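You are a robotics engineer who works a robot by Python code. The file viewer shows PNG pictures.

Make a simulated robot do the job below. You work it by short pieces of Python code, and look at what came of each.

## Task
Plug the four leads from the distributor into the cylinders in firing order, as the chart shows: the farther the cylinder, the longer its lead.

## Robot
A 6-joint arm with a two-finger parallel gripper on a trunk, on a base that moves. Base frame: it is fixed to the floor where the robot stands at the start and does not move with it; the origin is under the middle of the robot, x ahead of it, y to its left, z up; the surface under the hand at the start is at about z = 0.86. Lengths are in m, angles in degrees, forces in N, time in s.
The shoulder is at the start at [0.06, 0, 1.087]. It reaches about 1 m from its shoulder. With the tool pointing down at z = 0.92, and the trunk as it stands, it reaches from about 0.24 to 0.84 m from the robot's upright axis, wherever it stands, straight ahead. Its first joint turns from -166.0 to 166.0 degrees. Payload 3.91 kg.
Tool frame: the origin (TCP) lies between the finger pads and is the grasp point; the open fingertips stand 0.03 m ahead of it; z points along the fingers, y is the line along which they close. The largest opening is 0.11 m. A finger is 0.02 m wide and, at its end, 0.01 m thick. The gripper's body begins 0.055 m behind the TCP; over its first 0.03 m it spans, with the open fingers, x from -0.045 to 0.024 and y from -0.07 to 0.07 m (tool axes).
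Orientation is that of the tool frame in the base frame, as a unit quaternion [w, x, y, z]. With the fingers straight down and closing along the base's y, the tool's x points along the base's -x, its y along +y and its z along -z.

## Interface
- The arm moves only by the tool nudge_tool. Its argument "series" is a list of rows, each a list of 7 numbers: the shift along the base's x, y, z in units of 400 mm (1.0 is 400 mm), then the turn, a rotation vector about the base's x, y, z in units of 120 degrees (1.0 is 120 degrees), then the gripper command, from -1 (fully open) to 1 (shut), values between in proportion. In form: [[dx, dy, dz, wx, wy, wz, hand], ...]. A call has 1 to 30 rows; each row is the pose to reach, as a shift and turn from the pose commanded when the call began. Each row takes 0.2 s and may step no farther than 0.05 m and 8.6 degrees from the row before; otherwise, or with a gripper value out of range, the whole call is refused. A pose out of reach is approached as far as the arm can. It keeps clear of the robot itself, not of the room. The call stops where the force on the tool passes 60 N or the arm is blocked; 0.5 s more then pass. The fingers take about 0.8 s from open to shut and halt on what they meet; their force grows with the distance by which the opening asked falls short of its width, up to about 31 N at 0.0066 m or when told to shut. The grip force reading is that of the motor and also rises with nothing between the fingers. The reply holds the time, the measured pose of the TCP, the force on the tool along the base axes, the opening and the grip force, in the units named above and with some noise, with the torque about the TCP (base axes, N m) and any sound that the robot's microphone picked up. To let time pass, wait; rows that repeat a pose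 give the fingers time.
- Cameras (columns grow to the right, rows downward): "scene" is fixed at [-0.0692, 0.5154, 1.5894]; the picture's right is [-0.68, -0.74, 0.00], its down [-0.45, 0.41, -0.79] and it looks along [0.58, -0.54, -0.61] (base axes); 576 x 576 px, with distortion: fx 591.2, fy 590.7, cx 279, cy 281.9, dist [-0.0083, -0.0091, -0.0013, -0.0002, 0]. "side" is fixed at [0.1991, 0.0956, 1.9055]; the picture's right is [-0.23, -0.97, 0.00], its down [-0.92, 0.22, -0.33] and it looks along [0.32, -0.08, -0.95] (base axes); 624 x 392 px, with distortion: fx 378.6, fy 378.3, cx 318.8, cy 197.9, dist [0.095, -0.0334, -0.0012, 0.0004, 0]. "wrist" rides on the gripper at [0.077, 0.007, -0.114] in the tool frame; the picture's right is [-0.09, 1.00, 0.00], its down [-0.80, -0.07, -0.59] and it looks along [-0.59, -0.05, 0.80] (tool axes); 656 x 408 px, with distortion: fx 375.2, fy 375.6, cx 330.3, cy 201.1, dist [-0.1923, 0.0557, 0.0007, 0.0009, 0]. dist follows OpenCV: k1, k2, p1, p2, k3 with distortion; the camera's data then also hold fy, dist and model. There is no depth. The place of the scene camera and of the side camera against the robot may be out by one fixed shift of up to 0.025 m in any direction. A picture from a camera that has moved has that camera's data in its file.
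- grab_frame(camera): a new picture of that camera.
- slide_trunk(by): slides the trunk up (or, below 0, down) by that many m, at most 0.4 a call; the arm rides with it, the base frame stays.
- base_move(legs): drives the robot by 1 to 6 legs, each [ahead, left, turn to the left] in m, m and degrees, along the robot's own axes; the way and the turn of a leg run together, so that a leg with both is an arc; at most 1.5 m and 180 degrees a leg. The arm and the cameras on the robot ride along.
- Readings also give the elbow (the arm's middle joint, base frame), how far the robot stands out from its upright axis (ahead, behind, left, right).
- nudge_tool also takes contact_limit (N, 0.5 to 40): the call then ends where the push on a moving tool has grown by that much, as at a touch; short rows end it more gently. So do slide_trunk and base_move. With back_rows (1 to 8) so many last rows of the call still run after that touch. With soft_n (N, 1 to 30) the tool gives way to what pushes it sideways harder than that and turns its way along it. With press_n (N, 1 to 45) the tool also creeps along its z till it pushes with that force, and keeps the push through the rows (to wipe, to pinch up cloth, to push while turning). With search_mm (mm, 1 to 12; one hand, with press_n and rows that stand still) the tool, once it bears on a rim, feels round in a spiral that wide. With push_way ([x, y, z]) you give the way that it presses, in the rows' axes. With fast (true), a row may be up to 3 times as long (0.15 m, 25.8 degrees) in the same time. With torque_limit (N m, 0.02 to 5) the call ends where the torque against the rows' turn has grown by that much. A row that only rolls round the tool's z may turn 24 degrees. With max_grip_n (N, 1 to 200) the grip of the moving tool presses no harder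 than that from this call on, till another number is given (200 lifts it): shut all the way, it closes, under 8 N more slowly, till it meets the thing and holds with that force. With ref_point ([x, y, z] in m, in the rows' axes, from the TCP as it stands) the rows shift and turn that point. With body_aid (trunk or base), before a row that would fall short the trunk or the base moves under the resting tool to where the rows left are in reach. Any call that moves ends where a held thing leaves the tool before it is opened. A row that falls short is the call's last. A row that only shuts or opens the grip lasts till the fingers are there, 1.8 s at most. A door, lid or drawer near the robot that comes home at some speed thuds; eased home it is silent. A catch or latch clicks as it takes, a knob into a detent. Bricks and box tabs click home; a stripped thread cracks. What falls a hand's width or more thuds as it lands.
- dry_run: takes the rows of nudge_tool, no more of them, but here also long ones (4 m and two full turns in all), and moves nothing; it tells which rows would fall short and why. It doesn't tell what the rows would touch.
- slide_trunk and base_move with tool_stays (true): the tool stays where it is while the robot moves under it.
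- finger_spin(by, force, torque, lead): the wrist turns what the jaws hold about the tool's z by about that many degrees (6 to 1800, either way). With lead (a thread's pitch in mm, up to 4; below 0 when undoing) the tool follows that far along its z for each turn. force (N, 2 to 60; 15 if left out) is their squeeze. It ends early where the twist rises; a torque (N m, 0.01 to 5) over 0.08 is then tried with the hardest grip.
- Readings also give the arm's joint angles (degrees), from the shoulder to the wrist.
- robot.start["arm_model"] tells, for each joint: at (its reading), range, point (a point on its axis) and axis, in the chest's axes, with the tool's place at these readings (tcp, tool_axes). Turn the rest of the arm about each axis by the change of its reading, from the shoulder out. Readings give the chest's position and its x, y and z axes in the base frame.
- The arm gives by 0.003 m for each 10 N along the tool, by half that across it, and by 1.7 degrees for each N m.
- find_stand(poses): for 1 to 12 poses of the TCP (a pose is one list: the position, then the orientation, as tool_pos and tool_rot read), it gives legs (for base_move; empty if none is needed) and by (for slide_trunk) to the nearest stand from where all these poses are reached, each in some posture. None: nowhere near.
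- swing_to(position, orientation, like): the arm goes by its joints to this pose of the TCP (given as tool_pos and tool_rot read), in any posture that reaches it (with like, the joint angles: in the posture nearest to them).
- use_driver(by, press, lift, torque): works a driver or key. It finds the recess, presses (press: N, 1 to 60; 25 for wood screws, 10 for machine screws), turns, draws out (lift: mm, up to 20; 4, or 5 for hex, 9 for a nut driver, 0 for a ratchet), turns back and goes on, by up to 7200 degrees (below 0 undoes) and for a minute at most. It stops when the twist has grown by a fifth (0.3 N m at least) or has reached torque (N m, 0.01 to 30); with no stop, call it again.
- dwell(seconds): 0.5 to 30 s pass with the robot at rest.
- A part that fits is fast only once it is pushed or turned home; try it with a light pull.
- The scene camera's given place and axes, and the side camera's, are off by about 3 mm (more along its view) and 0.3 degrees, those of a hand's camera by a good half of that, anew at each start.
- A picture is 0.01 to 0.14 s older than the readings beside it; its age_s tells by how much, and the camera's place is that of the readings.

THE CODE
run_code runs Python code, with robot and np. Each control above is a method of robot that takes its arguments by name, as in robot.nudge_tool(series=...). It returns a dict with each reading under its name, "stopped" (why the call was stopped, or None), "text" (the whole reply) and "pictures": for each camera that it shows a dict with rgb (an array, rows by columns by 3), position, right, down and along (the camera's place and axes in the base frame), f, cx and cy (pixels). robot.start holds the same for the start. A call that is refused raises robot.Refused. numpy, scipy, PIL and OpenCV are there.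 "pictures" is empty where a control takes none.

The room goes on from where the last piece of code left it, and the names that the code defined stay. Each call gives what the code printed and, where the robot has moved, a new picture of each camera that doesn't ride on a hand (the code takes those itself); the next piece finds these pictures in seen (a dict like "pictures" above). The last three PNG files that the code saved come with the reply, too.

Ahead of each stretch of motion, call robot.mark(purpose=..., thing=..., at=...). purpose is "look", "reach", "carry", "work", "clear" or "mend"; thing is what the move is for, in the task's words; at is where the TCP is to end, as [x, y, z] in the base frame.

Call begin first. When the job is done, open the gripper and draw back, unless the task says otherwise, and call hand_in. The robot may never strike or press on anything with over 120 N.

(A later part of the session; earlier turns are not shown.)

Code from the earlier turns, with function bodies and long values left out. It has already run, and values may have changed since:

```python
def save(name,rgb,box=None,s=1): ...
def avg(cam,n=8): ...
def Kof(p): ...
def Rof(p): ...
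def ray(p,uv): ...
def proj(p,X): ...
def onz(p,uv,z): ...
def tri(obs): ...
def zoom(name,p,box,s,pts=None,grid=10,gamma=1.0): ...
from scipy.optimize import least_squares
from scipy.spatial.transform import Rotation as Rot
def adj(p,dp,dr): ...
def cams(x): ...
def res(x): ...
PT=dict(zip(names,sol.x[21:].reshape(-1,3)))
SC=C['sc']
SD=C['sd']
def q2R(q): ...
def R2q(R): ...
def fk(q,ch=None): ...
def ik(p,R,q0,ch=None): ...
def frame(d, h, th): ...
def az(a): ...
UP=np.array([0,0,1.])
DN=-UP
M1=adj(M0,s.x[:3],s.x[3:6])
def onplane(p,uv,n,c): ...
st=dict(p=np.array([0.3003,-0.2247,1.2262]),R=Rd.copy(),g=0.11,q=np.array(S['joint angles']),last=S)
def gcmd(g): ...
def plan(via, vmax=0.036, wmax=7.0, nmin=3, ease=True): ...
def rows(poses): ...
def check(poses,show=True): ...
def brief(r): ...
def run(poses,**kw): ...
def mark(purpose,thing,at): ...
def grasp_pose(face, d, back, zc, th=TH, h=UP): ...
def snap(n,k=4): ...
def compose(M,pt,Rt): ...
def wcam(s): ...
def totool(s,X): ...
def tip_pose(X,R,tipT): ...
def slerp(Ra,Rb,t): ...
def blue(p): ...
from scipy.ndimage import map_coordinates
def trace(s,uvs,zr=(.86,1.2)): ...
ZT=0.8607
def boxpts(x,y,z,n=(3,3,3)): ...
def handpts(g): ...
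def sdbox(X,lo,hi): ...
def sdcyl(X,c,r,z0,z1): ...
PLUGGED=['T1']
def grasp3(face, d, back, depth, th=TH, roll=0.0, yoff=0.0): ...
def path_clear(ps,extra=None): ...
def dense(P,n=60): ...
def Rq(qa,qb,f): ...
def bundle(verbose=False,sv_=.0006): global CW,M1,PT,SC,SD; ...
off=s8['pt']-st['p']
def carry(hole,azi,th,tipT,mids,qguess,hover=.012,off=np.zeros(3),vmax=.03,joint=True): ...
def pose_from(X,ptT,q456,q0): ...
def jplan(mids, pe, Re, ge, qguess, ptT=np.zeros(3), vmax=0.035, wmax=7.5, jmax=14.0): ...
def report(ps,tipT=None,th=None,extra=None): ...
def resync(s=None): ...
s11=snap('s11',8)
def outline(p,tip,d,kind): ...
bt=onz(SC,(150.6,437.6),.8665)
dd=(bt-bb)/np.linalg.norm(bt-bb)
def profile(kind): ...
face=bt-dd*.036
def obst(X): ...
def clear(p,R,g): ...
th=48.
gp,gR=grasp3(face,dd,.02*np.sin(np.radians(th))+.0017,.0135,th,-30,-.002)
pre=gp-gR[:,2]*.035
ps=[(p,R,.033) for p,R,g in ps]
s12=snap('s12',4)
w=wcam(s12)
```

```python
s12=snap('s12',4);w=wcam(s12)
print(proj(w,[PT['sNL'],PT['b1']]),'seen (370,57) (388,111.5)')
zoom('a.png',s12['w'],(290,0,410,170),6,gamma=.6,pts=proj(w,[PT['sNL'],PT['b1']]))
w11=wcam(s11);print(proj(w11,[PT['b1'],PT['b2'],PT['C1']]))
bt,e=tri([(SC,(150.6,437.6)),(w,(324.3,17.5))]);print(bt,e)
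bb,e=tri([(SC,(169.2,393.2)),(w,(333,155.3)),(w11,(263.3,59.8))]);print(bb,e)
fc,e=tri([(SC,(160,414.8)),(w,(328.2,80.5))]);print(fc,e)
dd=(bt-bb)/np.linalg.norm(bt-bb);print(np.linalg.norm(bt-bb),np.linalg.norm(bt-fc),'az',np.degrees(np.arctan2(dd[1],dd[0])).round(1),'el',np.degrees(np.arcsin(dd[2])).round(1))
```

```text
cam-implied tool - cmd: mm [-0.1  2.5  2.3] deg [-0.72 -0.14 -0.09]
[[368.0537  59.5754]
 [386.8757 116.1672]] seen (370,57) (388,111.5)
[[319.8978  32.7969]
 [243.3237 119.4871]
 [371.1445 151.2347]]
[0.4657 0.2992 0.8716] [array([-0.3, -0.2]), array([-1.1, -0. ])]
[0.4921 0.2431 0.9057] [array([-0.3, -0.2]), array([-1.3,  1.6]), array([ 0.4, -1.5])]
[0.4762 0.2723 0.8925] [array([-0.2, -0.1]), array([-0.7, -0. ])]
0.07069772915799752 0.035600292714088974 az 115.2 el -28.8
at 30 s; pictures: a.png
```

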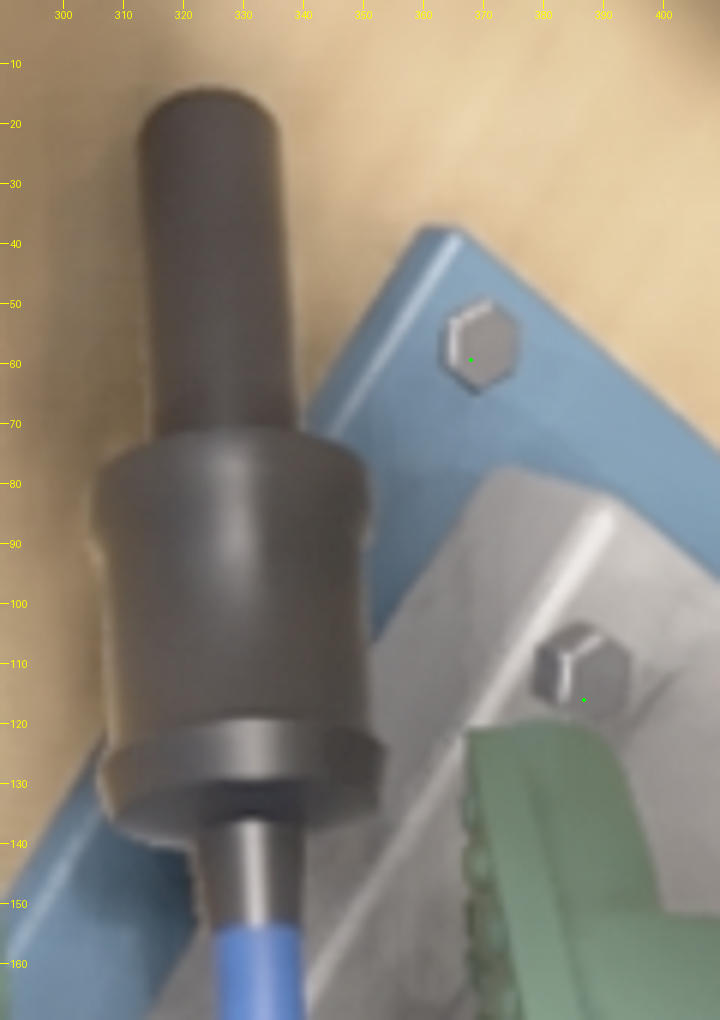

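```python
def fixview(s,obs,sp=.001,sr=.002):
    X=np.array([PT[n] for n in obs]);U=np.array(list(obs.values()),float)
    def cam(x): return compose(M1,s['pt']+x[:3],Rot.from_rotvec(x[3:]).as_matrix()@s['Rt'])
    o=least_squares(lambda x:np.r_[((proj(cam(x),X)-U)/.5).ravel(),x[:3]/sp,x[3:]/sr],np.zeros(6),x_scale=.001)
    t=dict(s);t['pt']=s['pt']+o.x[:3];t['Rt']=Rot.from_rotvec(o.x[3:]).as_matrix()@s['Rt']
    print('view fix mm',(o.x[:3]*1000).round(1),'deg',np.degrees(o.x[3:]).round(2),'res',(proj(cam(o.x),X)-U).round(1).ravel());return t
s12f=fixview(s12,dict(sNL=(370,57),b1=(388,111.5)));w=wcam(s12f)
bt,e=tri([(SC,(150.6,437.6)),(w,(324.3,18))]);print(bt,e)
bb,e=tri([(SC,(169.2,393.2)),(w,(333,155.3)),(w11,(263.3,59.8))]);print(bb,e)
dd=(bt-bb)/np.linalg.norm(bt-bb);print(np.linalg.norm(bt-bb),'az',np.degrees(np.arctan2(dd[1],dd[0])).round(1),'el',np.degrees(np.arcsin(dd[2])).round(1))
face=bt-dd*.0355
gp,gR=grasp3(face,dd,.02*np.sin(np.radians(th))+.0017,.014,th,-30,-.0015)
print(clear(gp,gR,.033))
# take the measured pose as the reference from here on
off=s12f['pt']-st['p'];Roff=s12f['Rt']@st['R'].T
gRc=Roff.T@gR
mark('mend','boot of the longest lead',gp)
r=run(plan([(gp-off,gRc,.032)],vmax=.008),contact_limit=4)
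s13=snap('s13',2)
zoom('a.png',s13['w'],(250,10,410,230),4,gamma=.6)
```

```text
view fix mm [-0.1 -2.1  0.8] deg [-0.01  0.02 -0.  ] res [-0.5 -0.7  0.4  0.9]
[0.4675 0.298  0.8686] [array([-0.1, -0. ]), array([-0.2, -0. ])]
[0.4944 0.2417 0.9023] [array([-0.1, -0.1]), array([-0.5, -0.4]), array([0.1, 0.3])]
0.07096098442016834 az 115.5 el -28.4
[[('flange', 1.8), ('bolt', 4.0)], [('cover', 16.1), ('flange', 56.0)]]
t 32.6 stop stopped in row 7: the force on the tool changed by as much as was asked; the commanded pose now lies on the row's line, as far along as the tool got pos [0.4826, 0.2509, 0.9096] err mm [0.6 2.8 3.6] deg [-0.57 -0.09 -0.4 ] F [-0.3, -0.6, 0.4] T [0.0, -0.02, -0.01] gap 0.0329 gf 0.1 q [-29.7, 43.5, 0.0, 97.8, 46.5, 20.6, 35.4]
  > joints allow a turn about the tool's z of: [130.0, -210.0]
  > stopped in row 7: the force on the tool changed by as much as was asked; the commanded pose now lies on the row's line, as far along as the tool got
cam-implied tool - cmd: mm [-0.7  0.8  3.3] deg [-0.67 -0.16 -0.33]
at 33 s; pictures: scene, side, a.png
```

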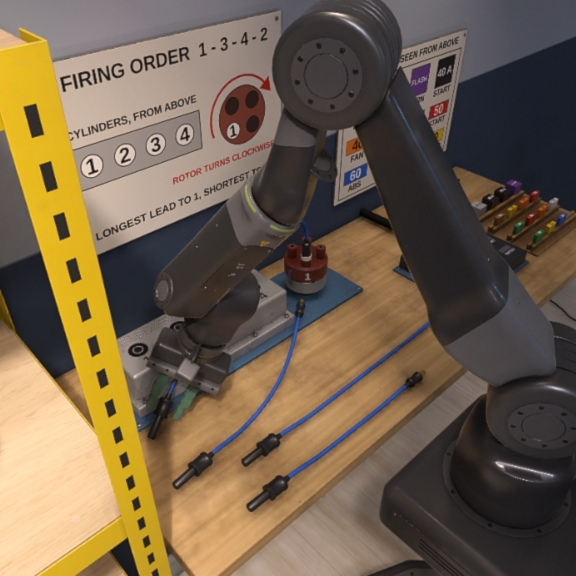

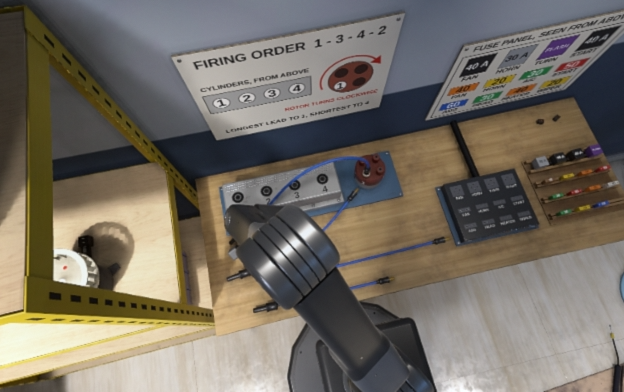

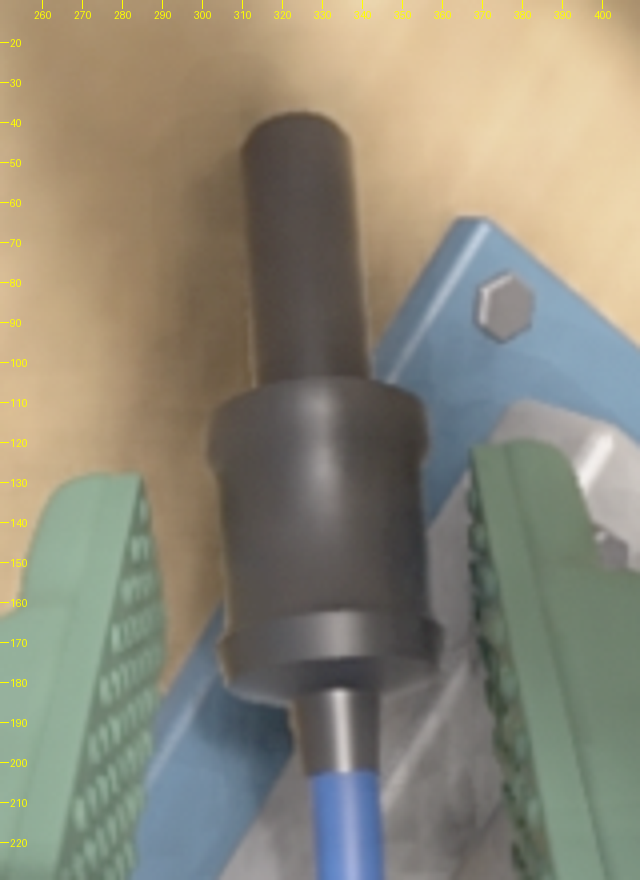

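```python
st['p']=st['p']-gR[:,2]*.001
r=run([(st['p'],st['R'],0.)])
s14=snap('s14',4)
s14f=fixview(s14,dict(sNL=(376,86)));w=wcam(s14f)
zoom('a.png',s14['w'],(260,20,400,230),5,gamma=.6)
zoom('b.png',s14['sc'],(125,365,205,450),11,gamma=.6)
```

```text
t 33.3 stop None pos [0.4828, 0.2507, 0.9093] err mm [1.  3.  2.4] deg [-0.42 -0.04 -0.37] F [-0.1, -0.1, 1.2] T [0.04, 0.01, 0.01] gap 0.0217 gf 30.5 q [-29.7, 43.6, 0.0, 97.8, 46.6, 20.7, 35.3]
  > mean force: [-0.51, -0.1, 1.43]
  > joints allow a turn about the tool's z of: [130.0, -210.0]
cam-implied tool - cmd: mm [-0.4  1.1  2.2] deg [-0.63 -0.09 -0.32]
view fix mm [-0.3  0.2 -0.1] deg [-0.  0.  0.] res [-0. -0.]
at 33 s; pictures: scene, side, a.png, b.png
```

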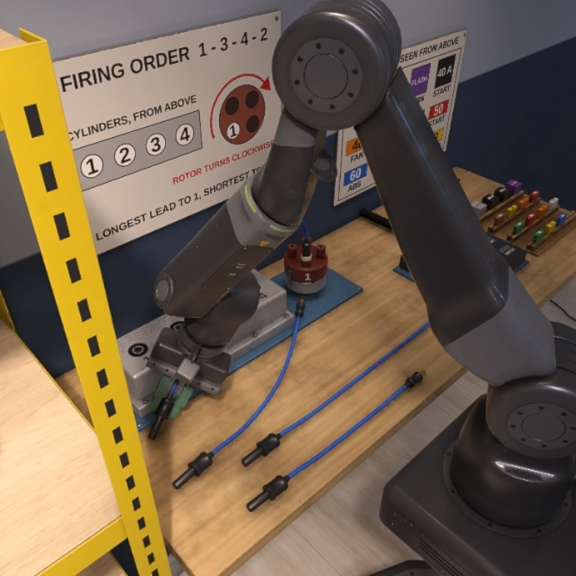

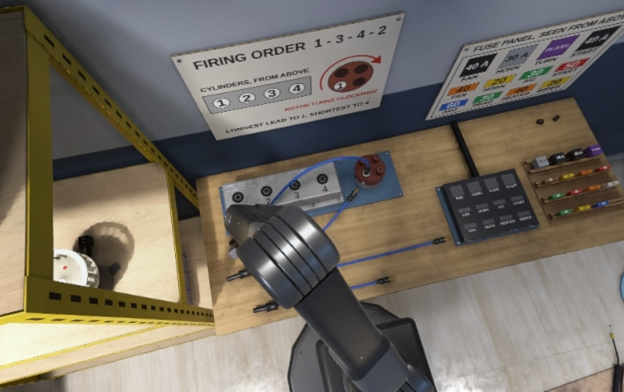

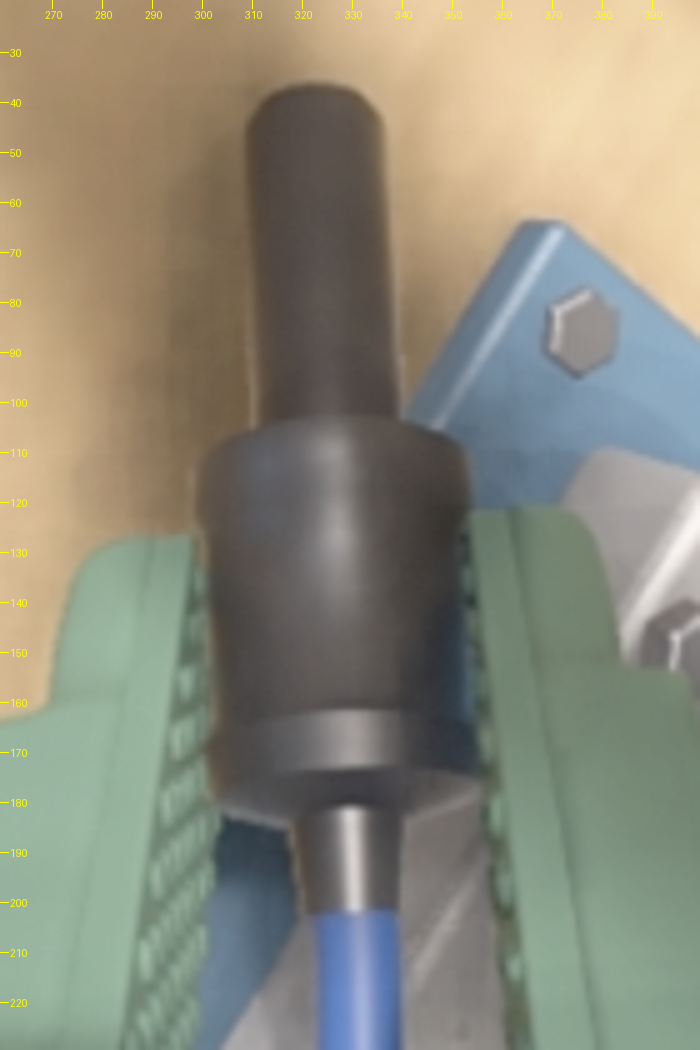

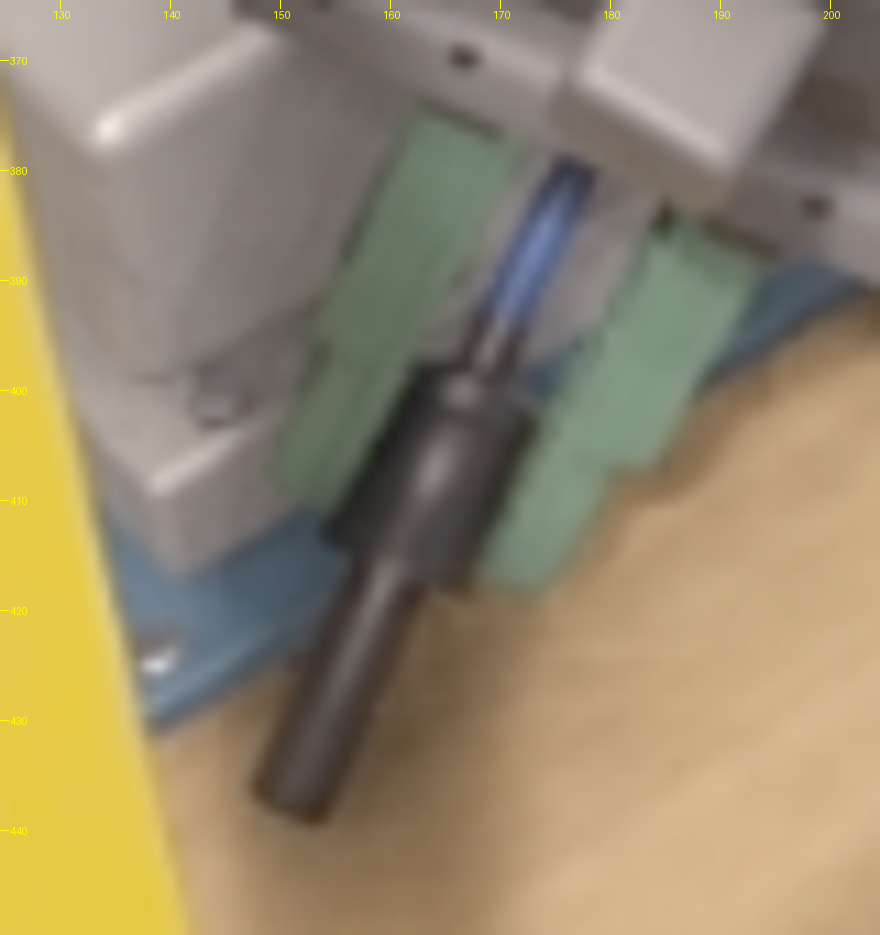

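```python
bt,e=tri([(SC,(150.7,437.8)),(w,(322.2,40.0))]);print(bt,e)
bb,e=tri([(SC,(170.2,394.0)),(w,(331.0,203.2))]);print(bb,e)
tipT=totool(s14f,bt);bbT=totool(s14f,bb);dT=(tipT-bbT)/np.linalg.norm(tipT-bbT);th=np.degrees(np.arctan2(dT[0],dT[2]));print(tipT,bbT,np.linalg.norm(tipT-bbT),th,dT)
off=s14f['pt']-st['p'];Roff=s14f['Rt']@st['R'].T
RI=frame(DN,az(168),th);pe=tip_pose(PT['C1']+UP*.012-off,RI,tipT);RI=Roff.T@RI
t0=st['p']+st['R']@tipT
ps=jplan([(t0+[-.006,-.006,.04],(.06,0,.06),0),([.485,.27,.96],(.42,0.05,.42),0),([.535,.25,.978],(.8,.45,.8),0)],pe,RI,0.,[-37,48,0,112,-100,35,140],tipT,vmax=.022,jmax=11)
report(ps,tipT,th)
mark('carry','boot of the longest lead to cylinder 1',pe-UP*.048)
r=run(ps[:6]);rest=ps[6:]
s15=snap('s15',2)
zoom('a.png',s15['w'],(260,20,400,230),5,gamma=.6)
```

```text
[0.4663 0.2983 0.8693] [array([0.1, 0. ]), array([0.3, 0. ])]
[0.492  0.2415 0.9023] [array([-0.1, -0. ]), array([-0.2, -0. ])]
[0.0385 0.0012 0.0524] [-0.0138  0.      0.0051] 0.07049276157972147 47.887717959817145 [0.7417 0.0164 0.6705]
17 rows; q min [-39.  31.   0.  98. -94.  21.  33.] max [-29.  43.   0. 108.  48.  34. 134.] end [-38.  39.   0. 108. -94.  34. 134.] max step [ 2.  3.  0.  1. 10.  3.  7.]
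wrist min [0.4068 0.1587 1.0938] max [0.4361 0.2749 1.2146]
closest [('f:flange', 7, 0), ('f:bolt', 13, 0), ('f:cover', 14, 0), ('f:plate', 16, 0), ('f:table', 19, 0), ('b:cover', 21, 0), ('b:shelf', 45, 16)]
[[  0.4652   0.2966   0.8744   0.0137 116.     -28.      48.      21.      33.    ]
 [  0.4607   0.2916   0.9068   0.0461 117.     -31.      41.      21.      38.    ]
 [  0.4672   0.2824   0.9364   0.054  121.     -38.      21.      21.      52.    ]
 [  0.4783   0.2743   0.9535   0.0441 126.     -47.      -0.      22.      67.    ]
 [  0.4919   0.2661   0.9649   0.0362 129.     -56.     -21.      22.      82.    ]
 [  0.5106   0.2576   0.9737   0.0308 132.     -65.     -42.      24.      97.    ]
 [  0.5321   0.2507   0.9779   0.0319 133.     -75.     -63.      27.     111.    ]
 [  0.5556   0.2463   0.9673   0.0213 133.     -85.     -84.      31.     126.    ]
 [  0.5684   0.2448   0.9555   0.0095  98.     -89.     -94.      34.     134.    ]]
t 35.5 stop None pos [0.4885, 0.2415, 0.999] err mm [0.8 1.  2.5] deg [-0.27 -0.33 -0.33] F [0.9, 0.6, -0.5] T [0.0, -0.05, -0.03] gap 0.0209 gf 30.9 q [-35.7, 31.9, 0.0, 102.2, 8.5, 21.3, 61.7]
  > joints allow a turn about the tool's z of: [110.0, -230.0]
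cam-implied tool - cmd: mm [-1.7  0.4  1.9] deg [-0.24 -0.28 -0.22]
at 36 s; pictures: scene, side, a.png
```

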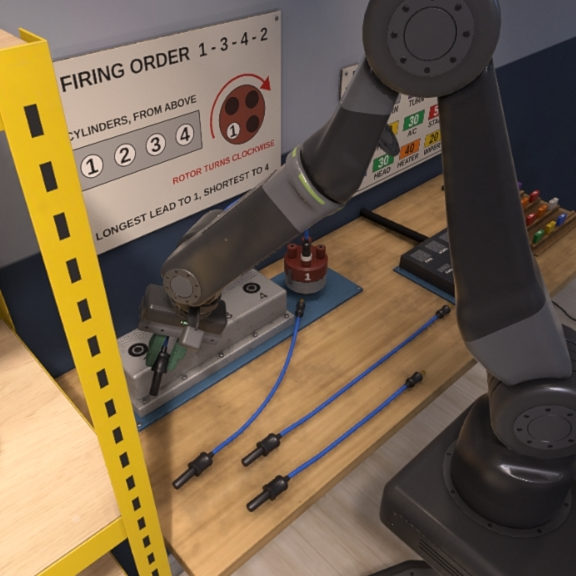

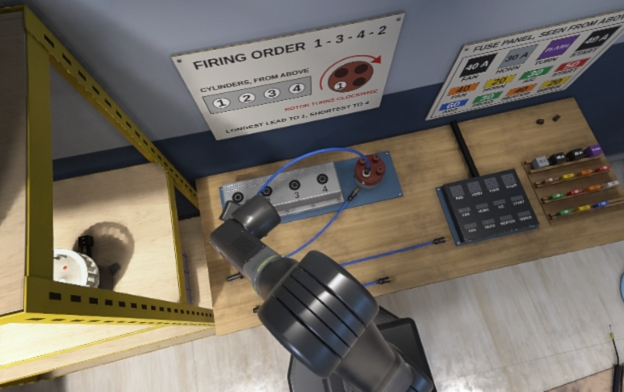

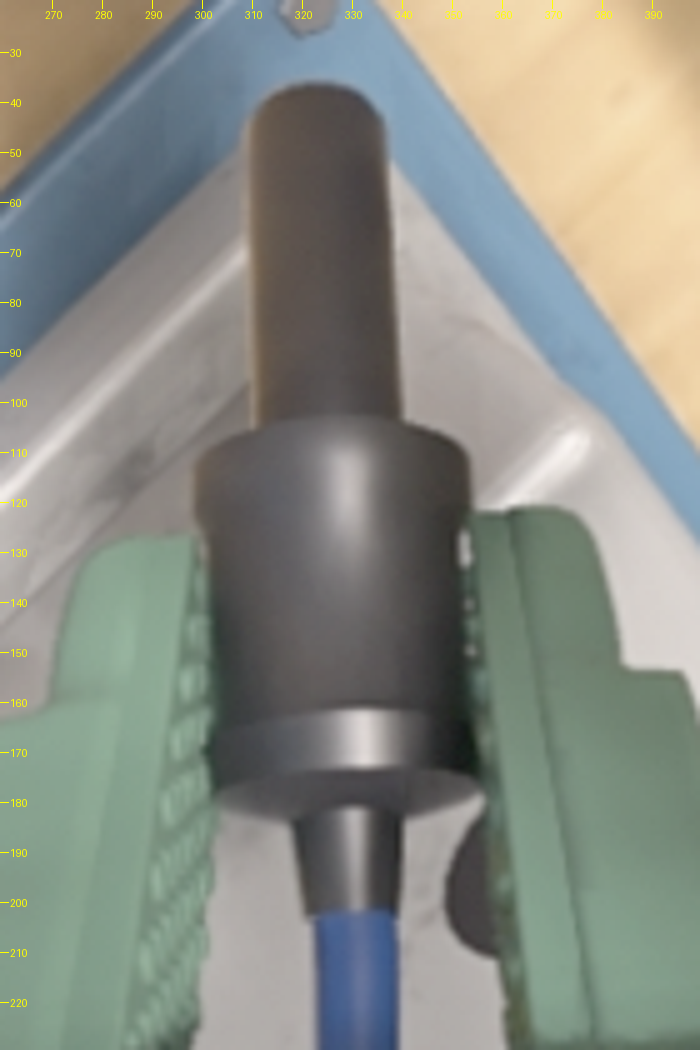

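```python
r=run(rest)
s16=snap('s16',4)
w=wcam(s16);tw=s16['pt']+s16['Rt']@tipT;dw=s16['Rt']@dT;print(tw,(tw-PT['C1'])*1000,dw)
zoom('a.png',s16['w'],(230,0,420,220),4,gamma=.7,pts=np.vstack([outline(w,tw,dw,'b'),proj(w,[PT['C1']])]))
zoom('b.png',s16['sc'],(100,280,190,370),10,gamma=.7,pts=np.vstack([outline(SC,tw,dw,'b'),proj(SC,[PT['C1']])]))
zoom('c.png',s16['sd'],(210,160,270,220),12,gamma=.7,pts=np.vstack([outline(SD,tw,dw,'b'),proj(SD,[PT['C1']])]))
```

```text
t 38.2 stop None pos [0.5562, 0.2477, 1.0183] err mm [ 0.7  2.1 -0.9] deg [-0.04 -0.07 -0.37] F [0.6, -0.7, 0.3] T [0.05, 0.01, -0.02] gap 0.0209 gf 30.9 q [-38.2, 39.4, 0.0, 107.6, -93.7, 34.5, 133.6]
  > joints allow a turn about the tool's z of: [30.0, -300.0]
cam-implied tool - cmd: mm [-2.3  2.   0.2] deg [-0.19 -0.04 -0.32]
[0.5661 0.2465 0.9557] [-1.7264  1.2447 10.1604] [ 0.0027  0.0237 -0.9997]
at 38 s; pictures: scene, side, a.png, b.png, c.png
```

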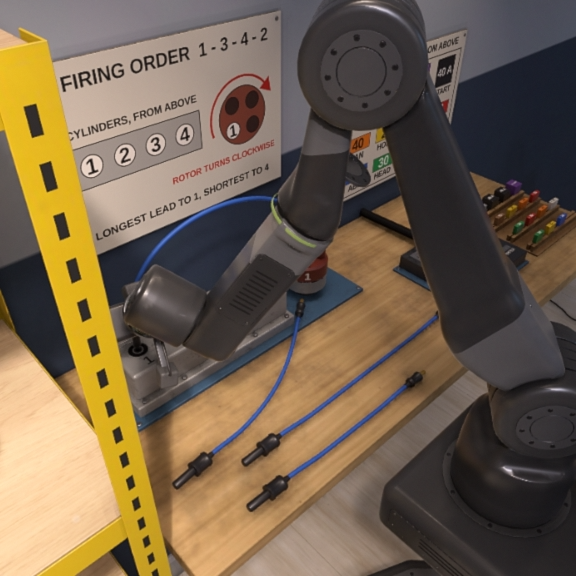

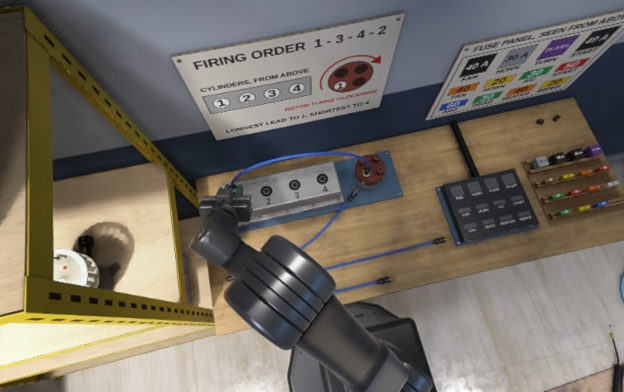

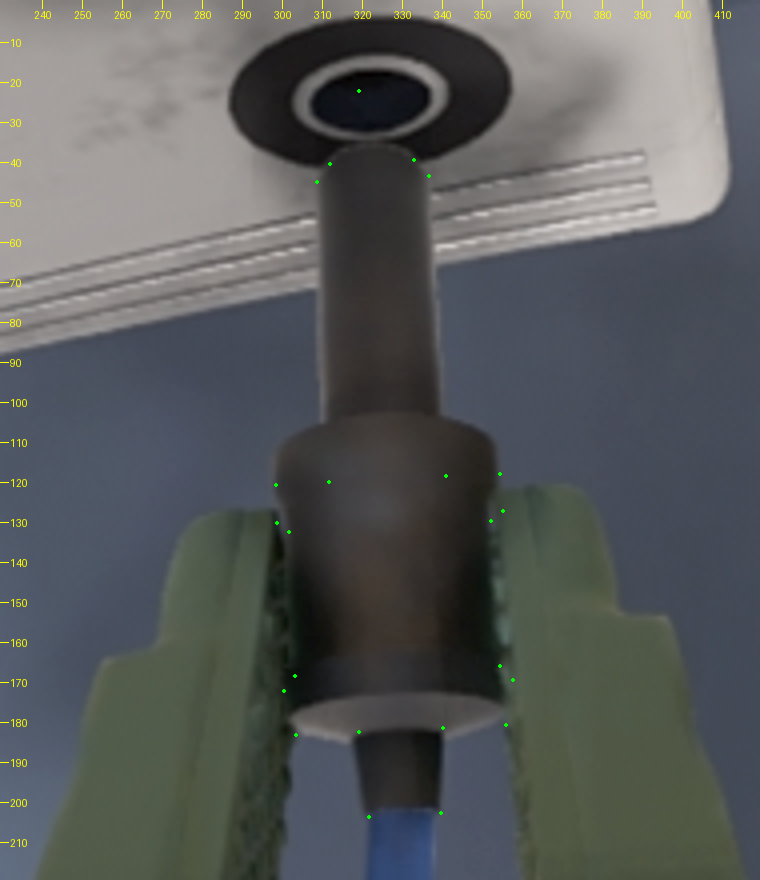

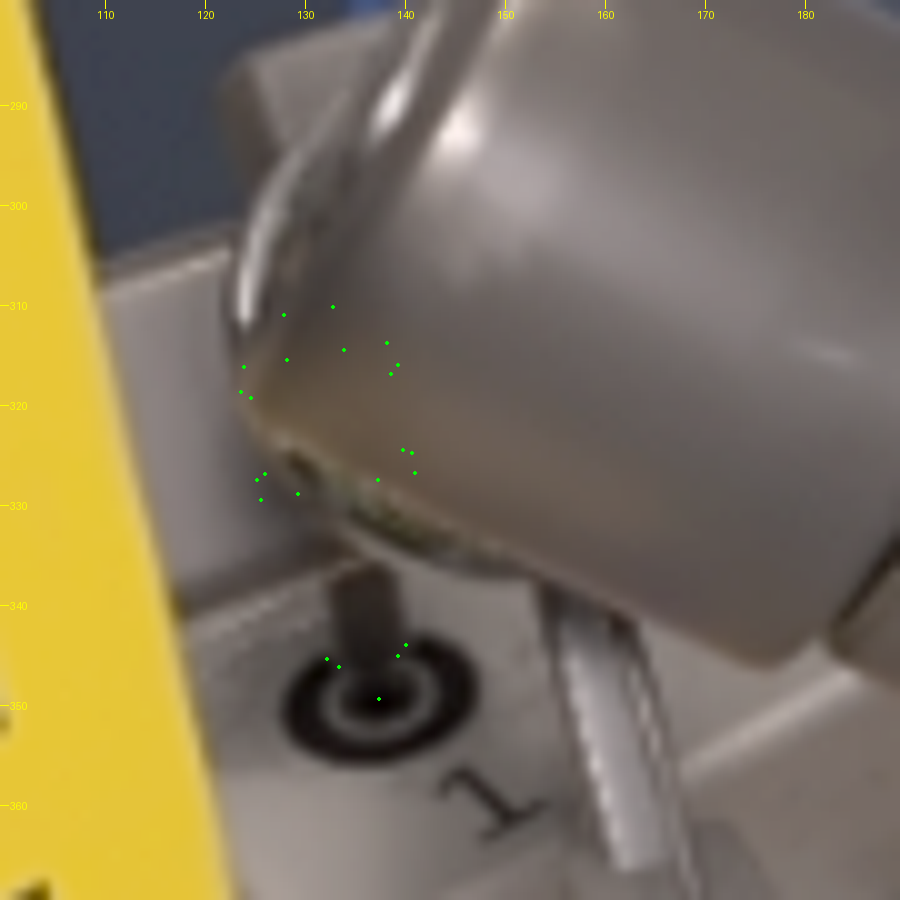

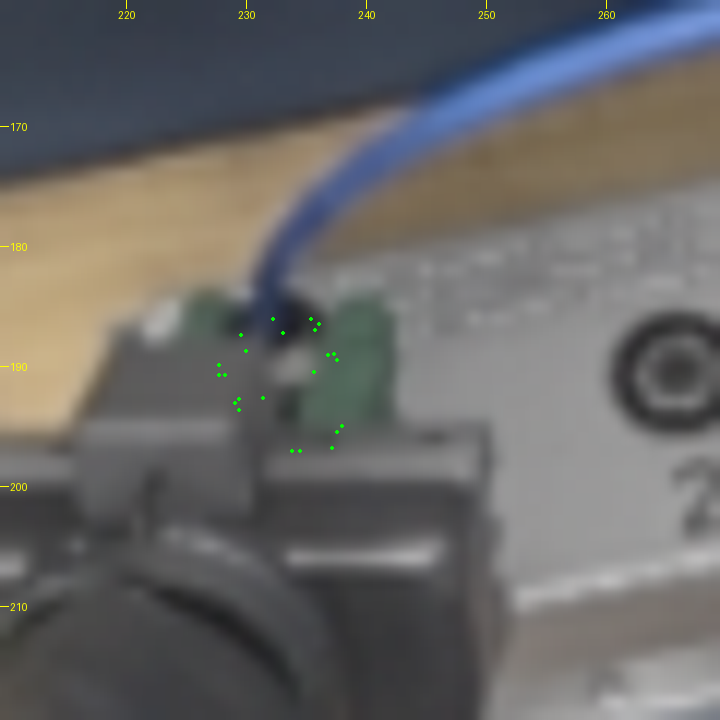

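```python
def align(s,hole,tipT,dT,zs):
    # rows that bring the held tip onto the hole's axis, upright, at heights zs over it
    tw=s['pt']+s['Rt']@tipT;dw=s['Rt']@dT;c=np.cross(dw,DN);Rc=Rot.from_rotvec(c).as_matrix()
    print('tip - hole mm',((tw-hole)*1000).round(1),'lean deg',np.degrees(c).round(1))
    Rn=Rc@st['R'];tc=st['p']+st['R']@tipT
    return [(tc+(hole+UP*z-tw)-Rn@tipT,Rn,0.) for z in zs]
s16f=fixview(s16,dict(C1=(322.2,24.5)))
ps=align(s16f,PT['C1'],tipT,dT,[.007,.003,-.001,-.005,-.01,-.015,-.02,-.025])
mark('work','press the longest lead into cylinder 1',ps[-1][0]-UP*.011)
r=run(ps,contact_limit=7)
s17=snap('s17',2)
tw=s17['pt']+s17['Rt']@tipT;print((tw-PT['C1'])*1000)
zoom('a.png',s17['w'],(240,30,410,220),5,gamma=.7)
```

```text
view fix mm [-0.8 -0.9 -0.9] deg [-0.02  0.02 -0.  ] res [-0.1 -0.1]
tip - hole mm [-2.5  0.3  9.3] lean deg [-1.3  0.1  0. ]
t 39.7 stop stopped in row 5: the force on the tool changed by as much as was asked; the commanded pose now lies on the row's line, as far along as the tool got pos [0.5574, 0.2497, 1.0106] err mm [-0.8  2.9 25.7] deg [-0.24 -0.57 -0.4 ] F [0.8, -0.9, 0.1] T [0.03, -0.01, 0.01] gap 0.0209 gf 31.4 q [-38.5, 40.7, 0.0, 107.0, -94.1, 35.8, 133.6]
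  > joints allow a turn about the tool's z of: [40.0, -300.0]
  > stopped in row 5: the force on the tool changed by as much as was asked; the commanded pose now lies on the row's line, as far along as the tool got
cam-implied tool - cmd: mm [-2.4  1.2 26.8] deg [-0.35 -0.57 -0.31]
[1.339  0.0023 2.6224]
at 40 s; pictures: scene, side, a.png
```

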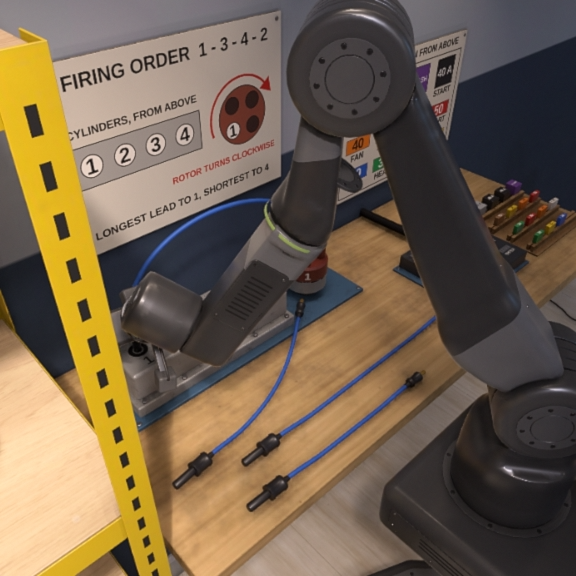

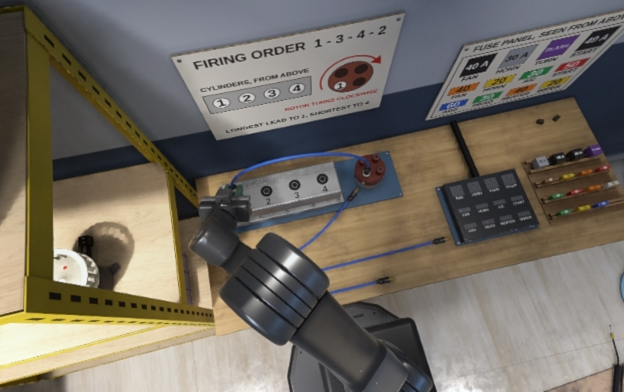

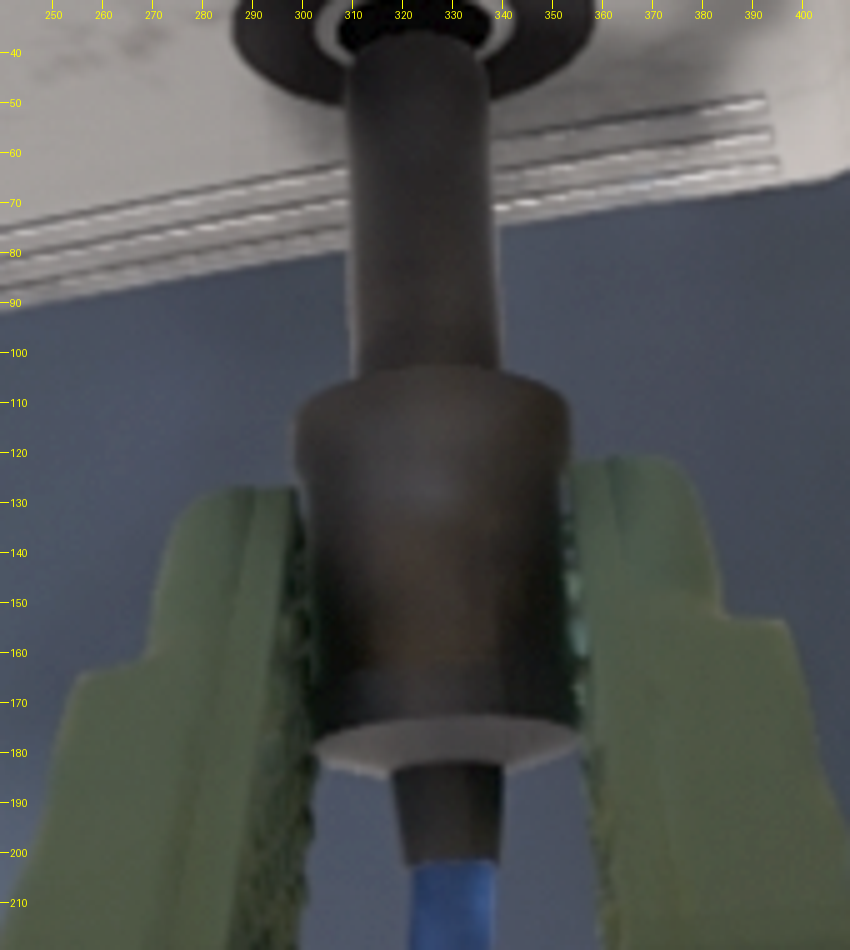

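```python
resid=st['p'].copy()
s17=snap('s17',12)
zoom('a.png',s17['w'],(275,0,370,75),11,gamma=.55)
zoom('b.png',s17['sc'],(120,330,156,362),26,gamma=.6,grid=5,pts=proj(SC,[PT['C1']+UP*z for z in(0,.005,.01,.015,.02)]))
a=s17['sc']['rgb'].astype(float).mean(2)
for v in range(337,346): print(v,a[v,128:145].round().astype(int),proj(SC,[PT['C1']+UP*z for z in(.01,.02)]).ravel().round(2))
```

```text
cam-implied tool - cmd: mm [-2.4  1.2 26.8] deg [-0.35 -0.57 -0.31]
337 [49 49 40 35 40 51 53 46 57 64 56 58 56 52 51 51 51] [136.43 344.79 135.47 340.08]
338 [40 39 34 30 34 41 46 39 43 48 41 53 60 56 54 53 52] [136.43 344.79 135.47 340.08]
339 [32 30 26 25 28 36 46 49 50 54 51 49 51 48 52 55 56] [136.43 344.79 135.47 340.08]
340 [29 27 27 28 31 34 42 54 63 56 53 48 43 40 35 32 43] [136.43 344.79 135.47 340.08]
341 [30 30 34 44 48 40 20 23 36 53 72 61 42 37 29 24 25] [136.43 344.79 135.47 340.08]
342 [39 40 45 47 30 16  6  5 10 20 35 34 43 43 39 40 43] [136.43 344.79 135.47 340.08]
343 [48 42 44 43 26 10  7  7  6  7 10 16 28 22 23 36 53] [136.43 344.79 135.47 340.08]
344 [48 44 42 40 28 14  8  7  7  8  9 14 22  7  5 12 23] [136.43 344.79 135.47 340.08]
345 [50 45 40 27 19 14  8  7  8  8  9 14 20 12  4  5  7] [136.43 344.79 135.47 340.08]
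at 40 s; pictures: a.png, b.png
```

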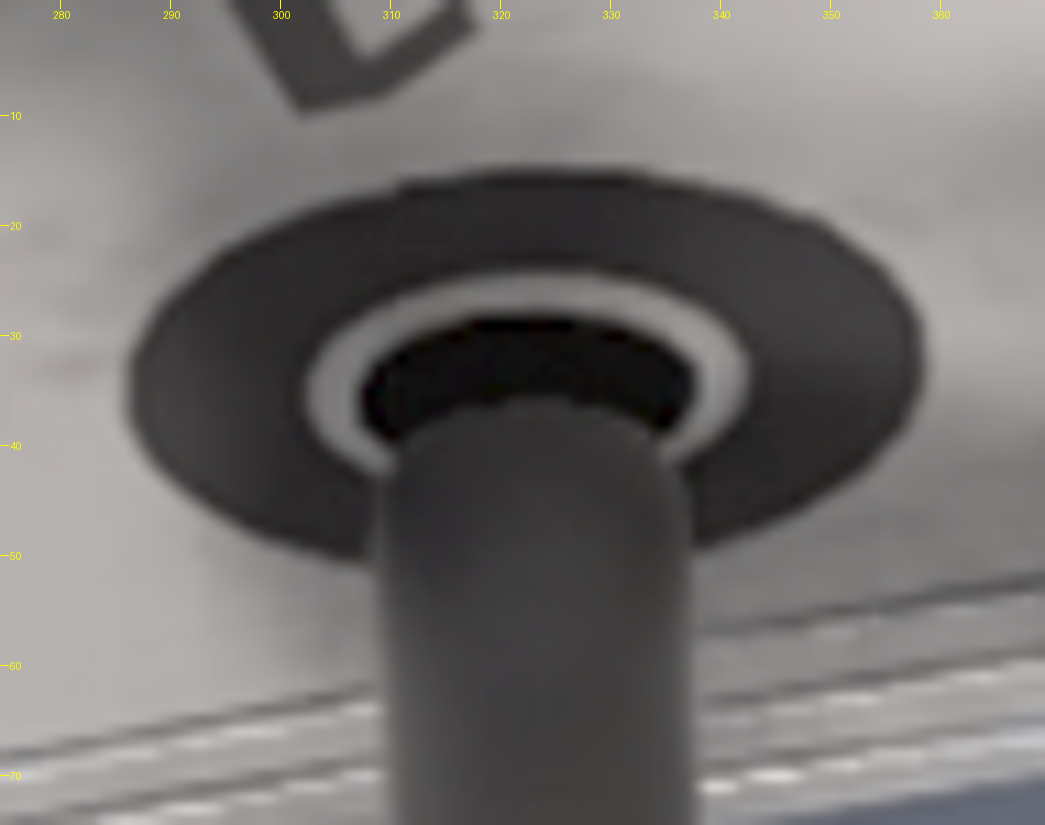

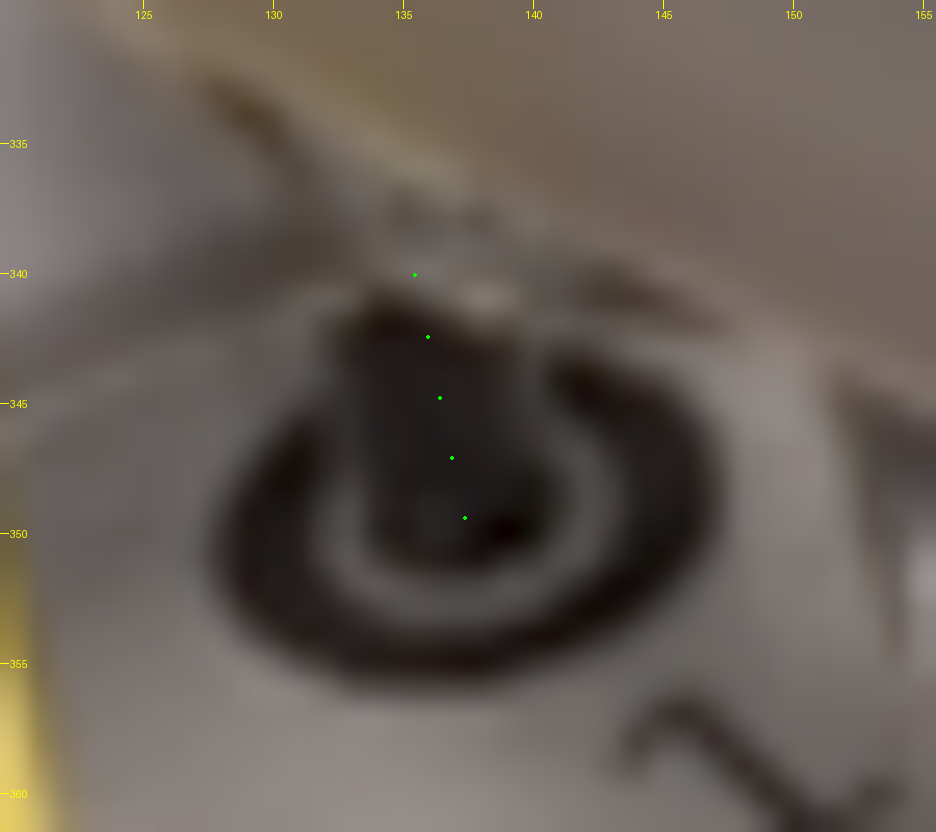

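```python
off=np.array([-.002,.0012,.001])
def resync(s,off):
    st['p']=s['pt']-off
resync(s17,off);print(st['p'])
mark('work','press the longest lead into cylinder 1',st['p']-UP*.038)
r=run([(st['p']+np.array([-.0008,0,-.0007]),st['R'],0.)])
r=robot.nudge_tool(series=[[0,0,0,0,0,0,1]]*10,press_n=16,search_mm=2.5,push_way=[0,0,-1])
st['last']=r;st['q']=np.array(r['joint angles']);brief(r)
s18=snap('s18',3)
tw=s18['pt']+s18['Rt']@tipT;print((tw-PT['C1'])*1000)
zoom('a.png',s18['w'],(240,20,410,220),5,gamma=.7)
```

```text
[0.5578 0.2468 1.0107]
t 40.0 stop None pos [0.5573, 0.2496, 1.0105] err mm [0.3 2.8 0.5] deg [-0.18 -0.58 -0.25] F [-0.3, 2.2, 2.3] T [0.12, -0.08, 0.0] gap 0.0209 gf 31.1 q [-38.4, 40.8, 0.0, 107.1, -94.4, 35.7, 133.8]
  > joints allow a turn about the tool's z of: [40.0, -300.0]
t 56.9 stop None pos [0.5582, 0.2515, 1.0117] err mm [1.2 4.7 1.7] deg [-0.24 -0.21 -1.17] F [-3.8, -2.3, 7.6] T [-0.12, 0.11, -0.05] gap 0.0208 gf 30.7 q [-39.2, 41.2, 0.0, 106.2, -91.7, 36.5, 132.4]
  > mean force: [-0.03, -0.31, 7.68]
  > joints allow a turn about the tool's z of: [40.0, -300.0]
  > the tool went since the first touch: [0.0002, 0.0025, 0.0001]
cam-implied tool - cmd: mm [-1.5  4.4  1.4] deg [-0.28 -0.28 -1.25]
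[0.6728 3.0208 2.2337]
at 57 s; pictures: scene, side, a.png
```

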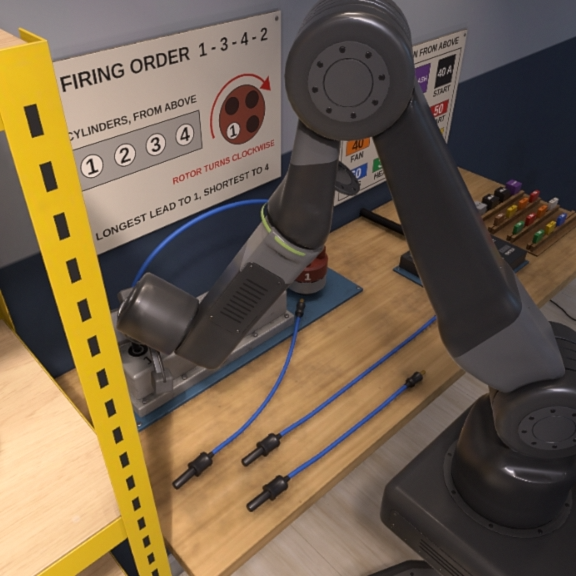

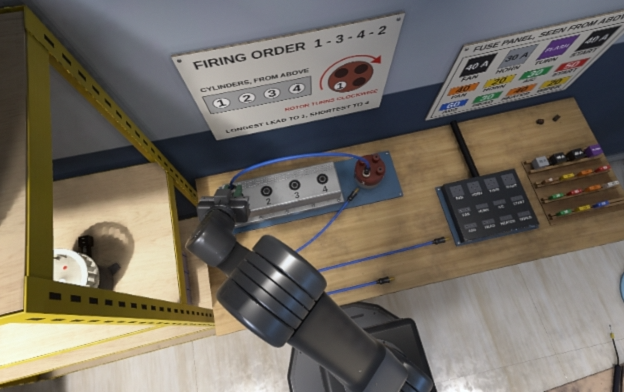

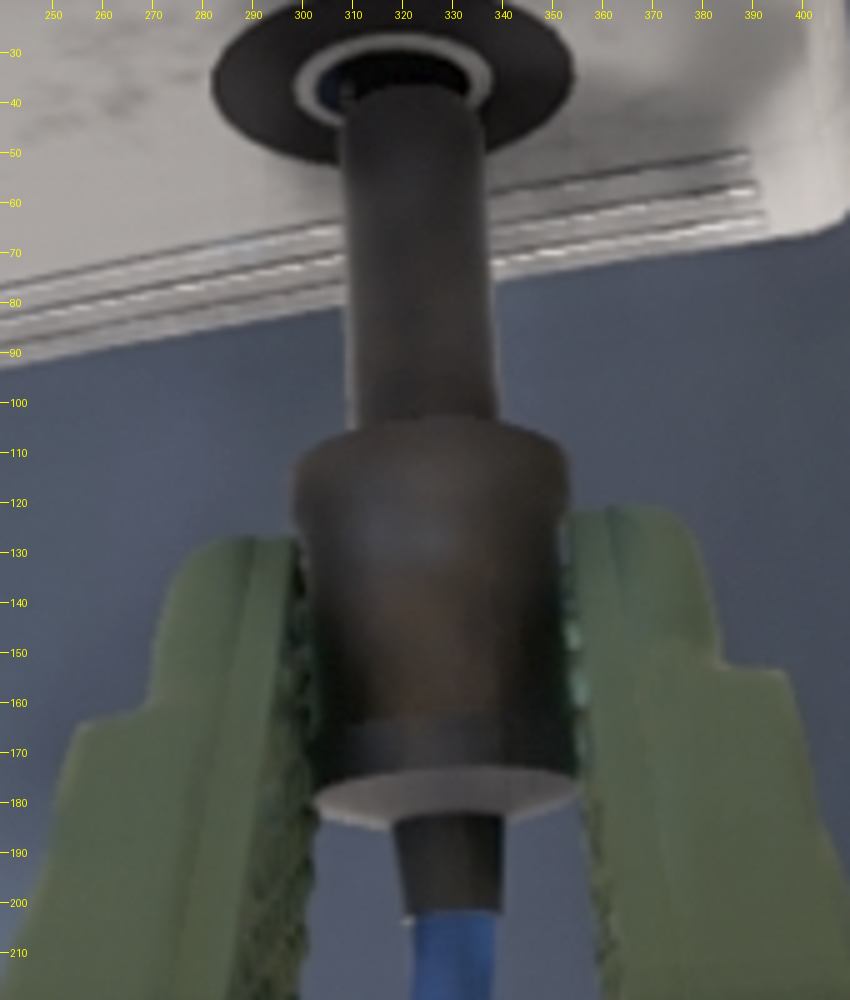

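```python
s18=snap('s18',8)
def edge_v(p,u,v0,v1,ch=None):
    a=p['rgb'].astype(float);a=a.mean(2) if ch is None else a[...,ch]
    vs=np.arange(v0,v1,.1);f=np.mean([map_coordinates(a,[vs,np.full_like(vs,u+k)],order=3) for k in(-1,0,1)],0);g=np.abs(np.gradient(f));return vs[g.argmax()]
s18f=fixview(s18,dict(C1=(318.0,36.0)));w=wcam(s18f)
def circ(p,c,d,r,n=120):
    a=np.cross(d,[0,1,0.1]);a/=np.linalg.norm(a);b=np.cross(d,a);t=np.linspace(0,2*np.pi,n)
    return proj(p,c+r*(np.outer(np.cos(t),a)+np.outer(np.sin(t),b)))
# arc of the front face against the wall, in the tool frame
U=np.array([301,303,306,309,341,344,347,350]);arc=np.array([(u,edge_v(s16['w'],u,100,116)) for u in U]+[(u,edge_v(s15['w'],u,99,108)) for u in(316,321,326,331,336)]);print(arc.T)
U=np.arange(306,354,4);arc2=np.array([(u,edge_v(s16['w'],u,169,179)) for u in U]);print(arc2.T)
print('tip edge',edge_v(s15['w'],323,30,42),edge_v(s18['w'],322,33,40),'border',edge_v(s16['w'],330,196,208,2))
def dvec(th,dy=0): return np.array([np.sin(np.radians(th)),dy,np.cos(np.radians(th))])/np.sqrt(1+dy*dy)
def fit_arc(arc,r,c0):
    def f(x):
        o,dr=ray(M1,x[:2]);c=o+dr*np.linalg.norm(c0-o);Q=circ(M1,c,dvec(x[2]),r,720);cv=x[1]
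        Qn=Q[Q[:,1]<cv-(Q[:,0]-x[0])*0.06];Qn=Qn[np.argsort(Qn[:,0])]
        return np.interp(arc[:,0],Qn[:,0],Qn[:,1])-arc[:,1]
    o=least_squares(f,np.r_[proj(M1,c0)[0],46],diff_step=1e-3);return o.x,np.abs(o.fun).max()
print(fit_arc(arc,.0115,tipT-dT*.036),fit_arc(arc2,.0108,tipT-dT*.062))
zoom('a.png',s18['w'],(275,5,370,75),11,gamma=.55)
```

```text
cam-implied tool - cmd: mm [-1.5  4.4  1.4] deg [-0.28 -0.28 -1.25]
view fix mm [-0.4 -1.1 -0. ] deg [-0.02  0.01 -0.  ] res [-0.1  0. ]
[[301.  303.  306.  309.  341.  344.  347.  350.  316.  321.  326.  331.  336. ]
 [108.8 108.3 106.7 105.5 103.7 104.6 105.6 107.3 103.6 103.3 102.6 102.6 103.2]]
[[306.  310.  314.  318.  322.  326.  330.  334.  338.  342.  346.  350. ]
 [176.5 175.4 174.5 173.7 173.5 173.4 172.6 172.6 172.6 173.1 173.4 174.2]]
tip edge 35.900000000000084 36.50000000000005 border 201.4999999999997
(array([324.8468, 114.0694,  44.8598]), np.float64(0.35770895013506276)) (array([327.4219, 179.1594,  44.4091]), np.float64(0.37381097447726575))
at 57 s; pictures: a.png
```

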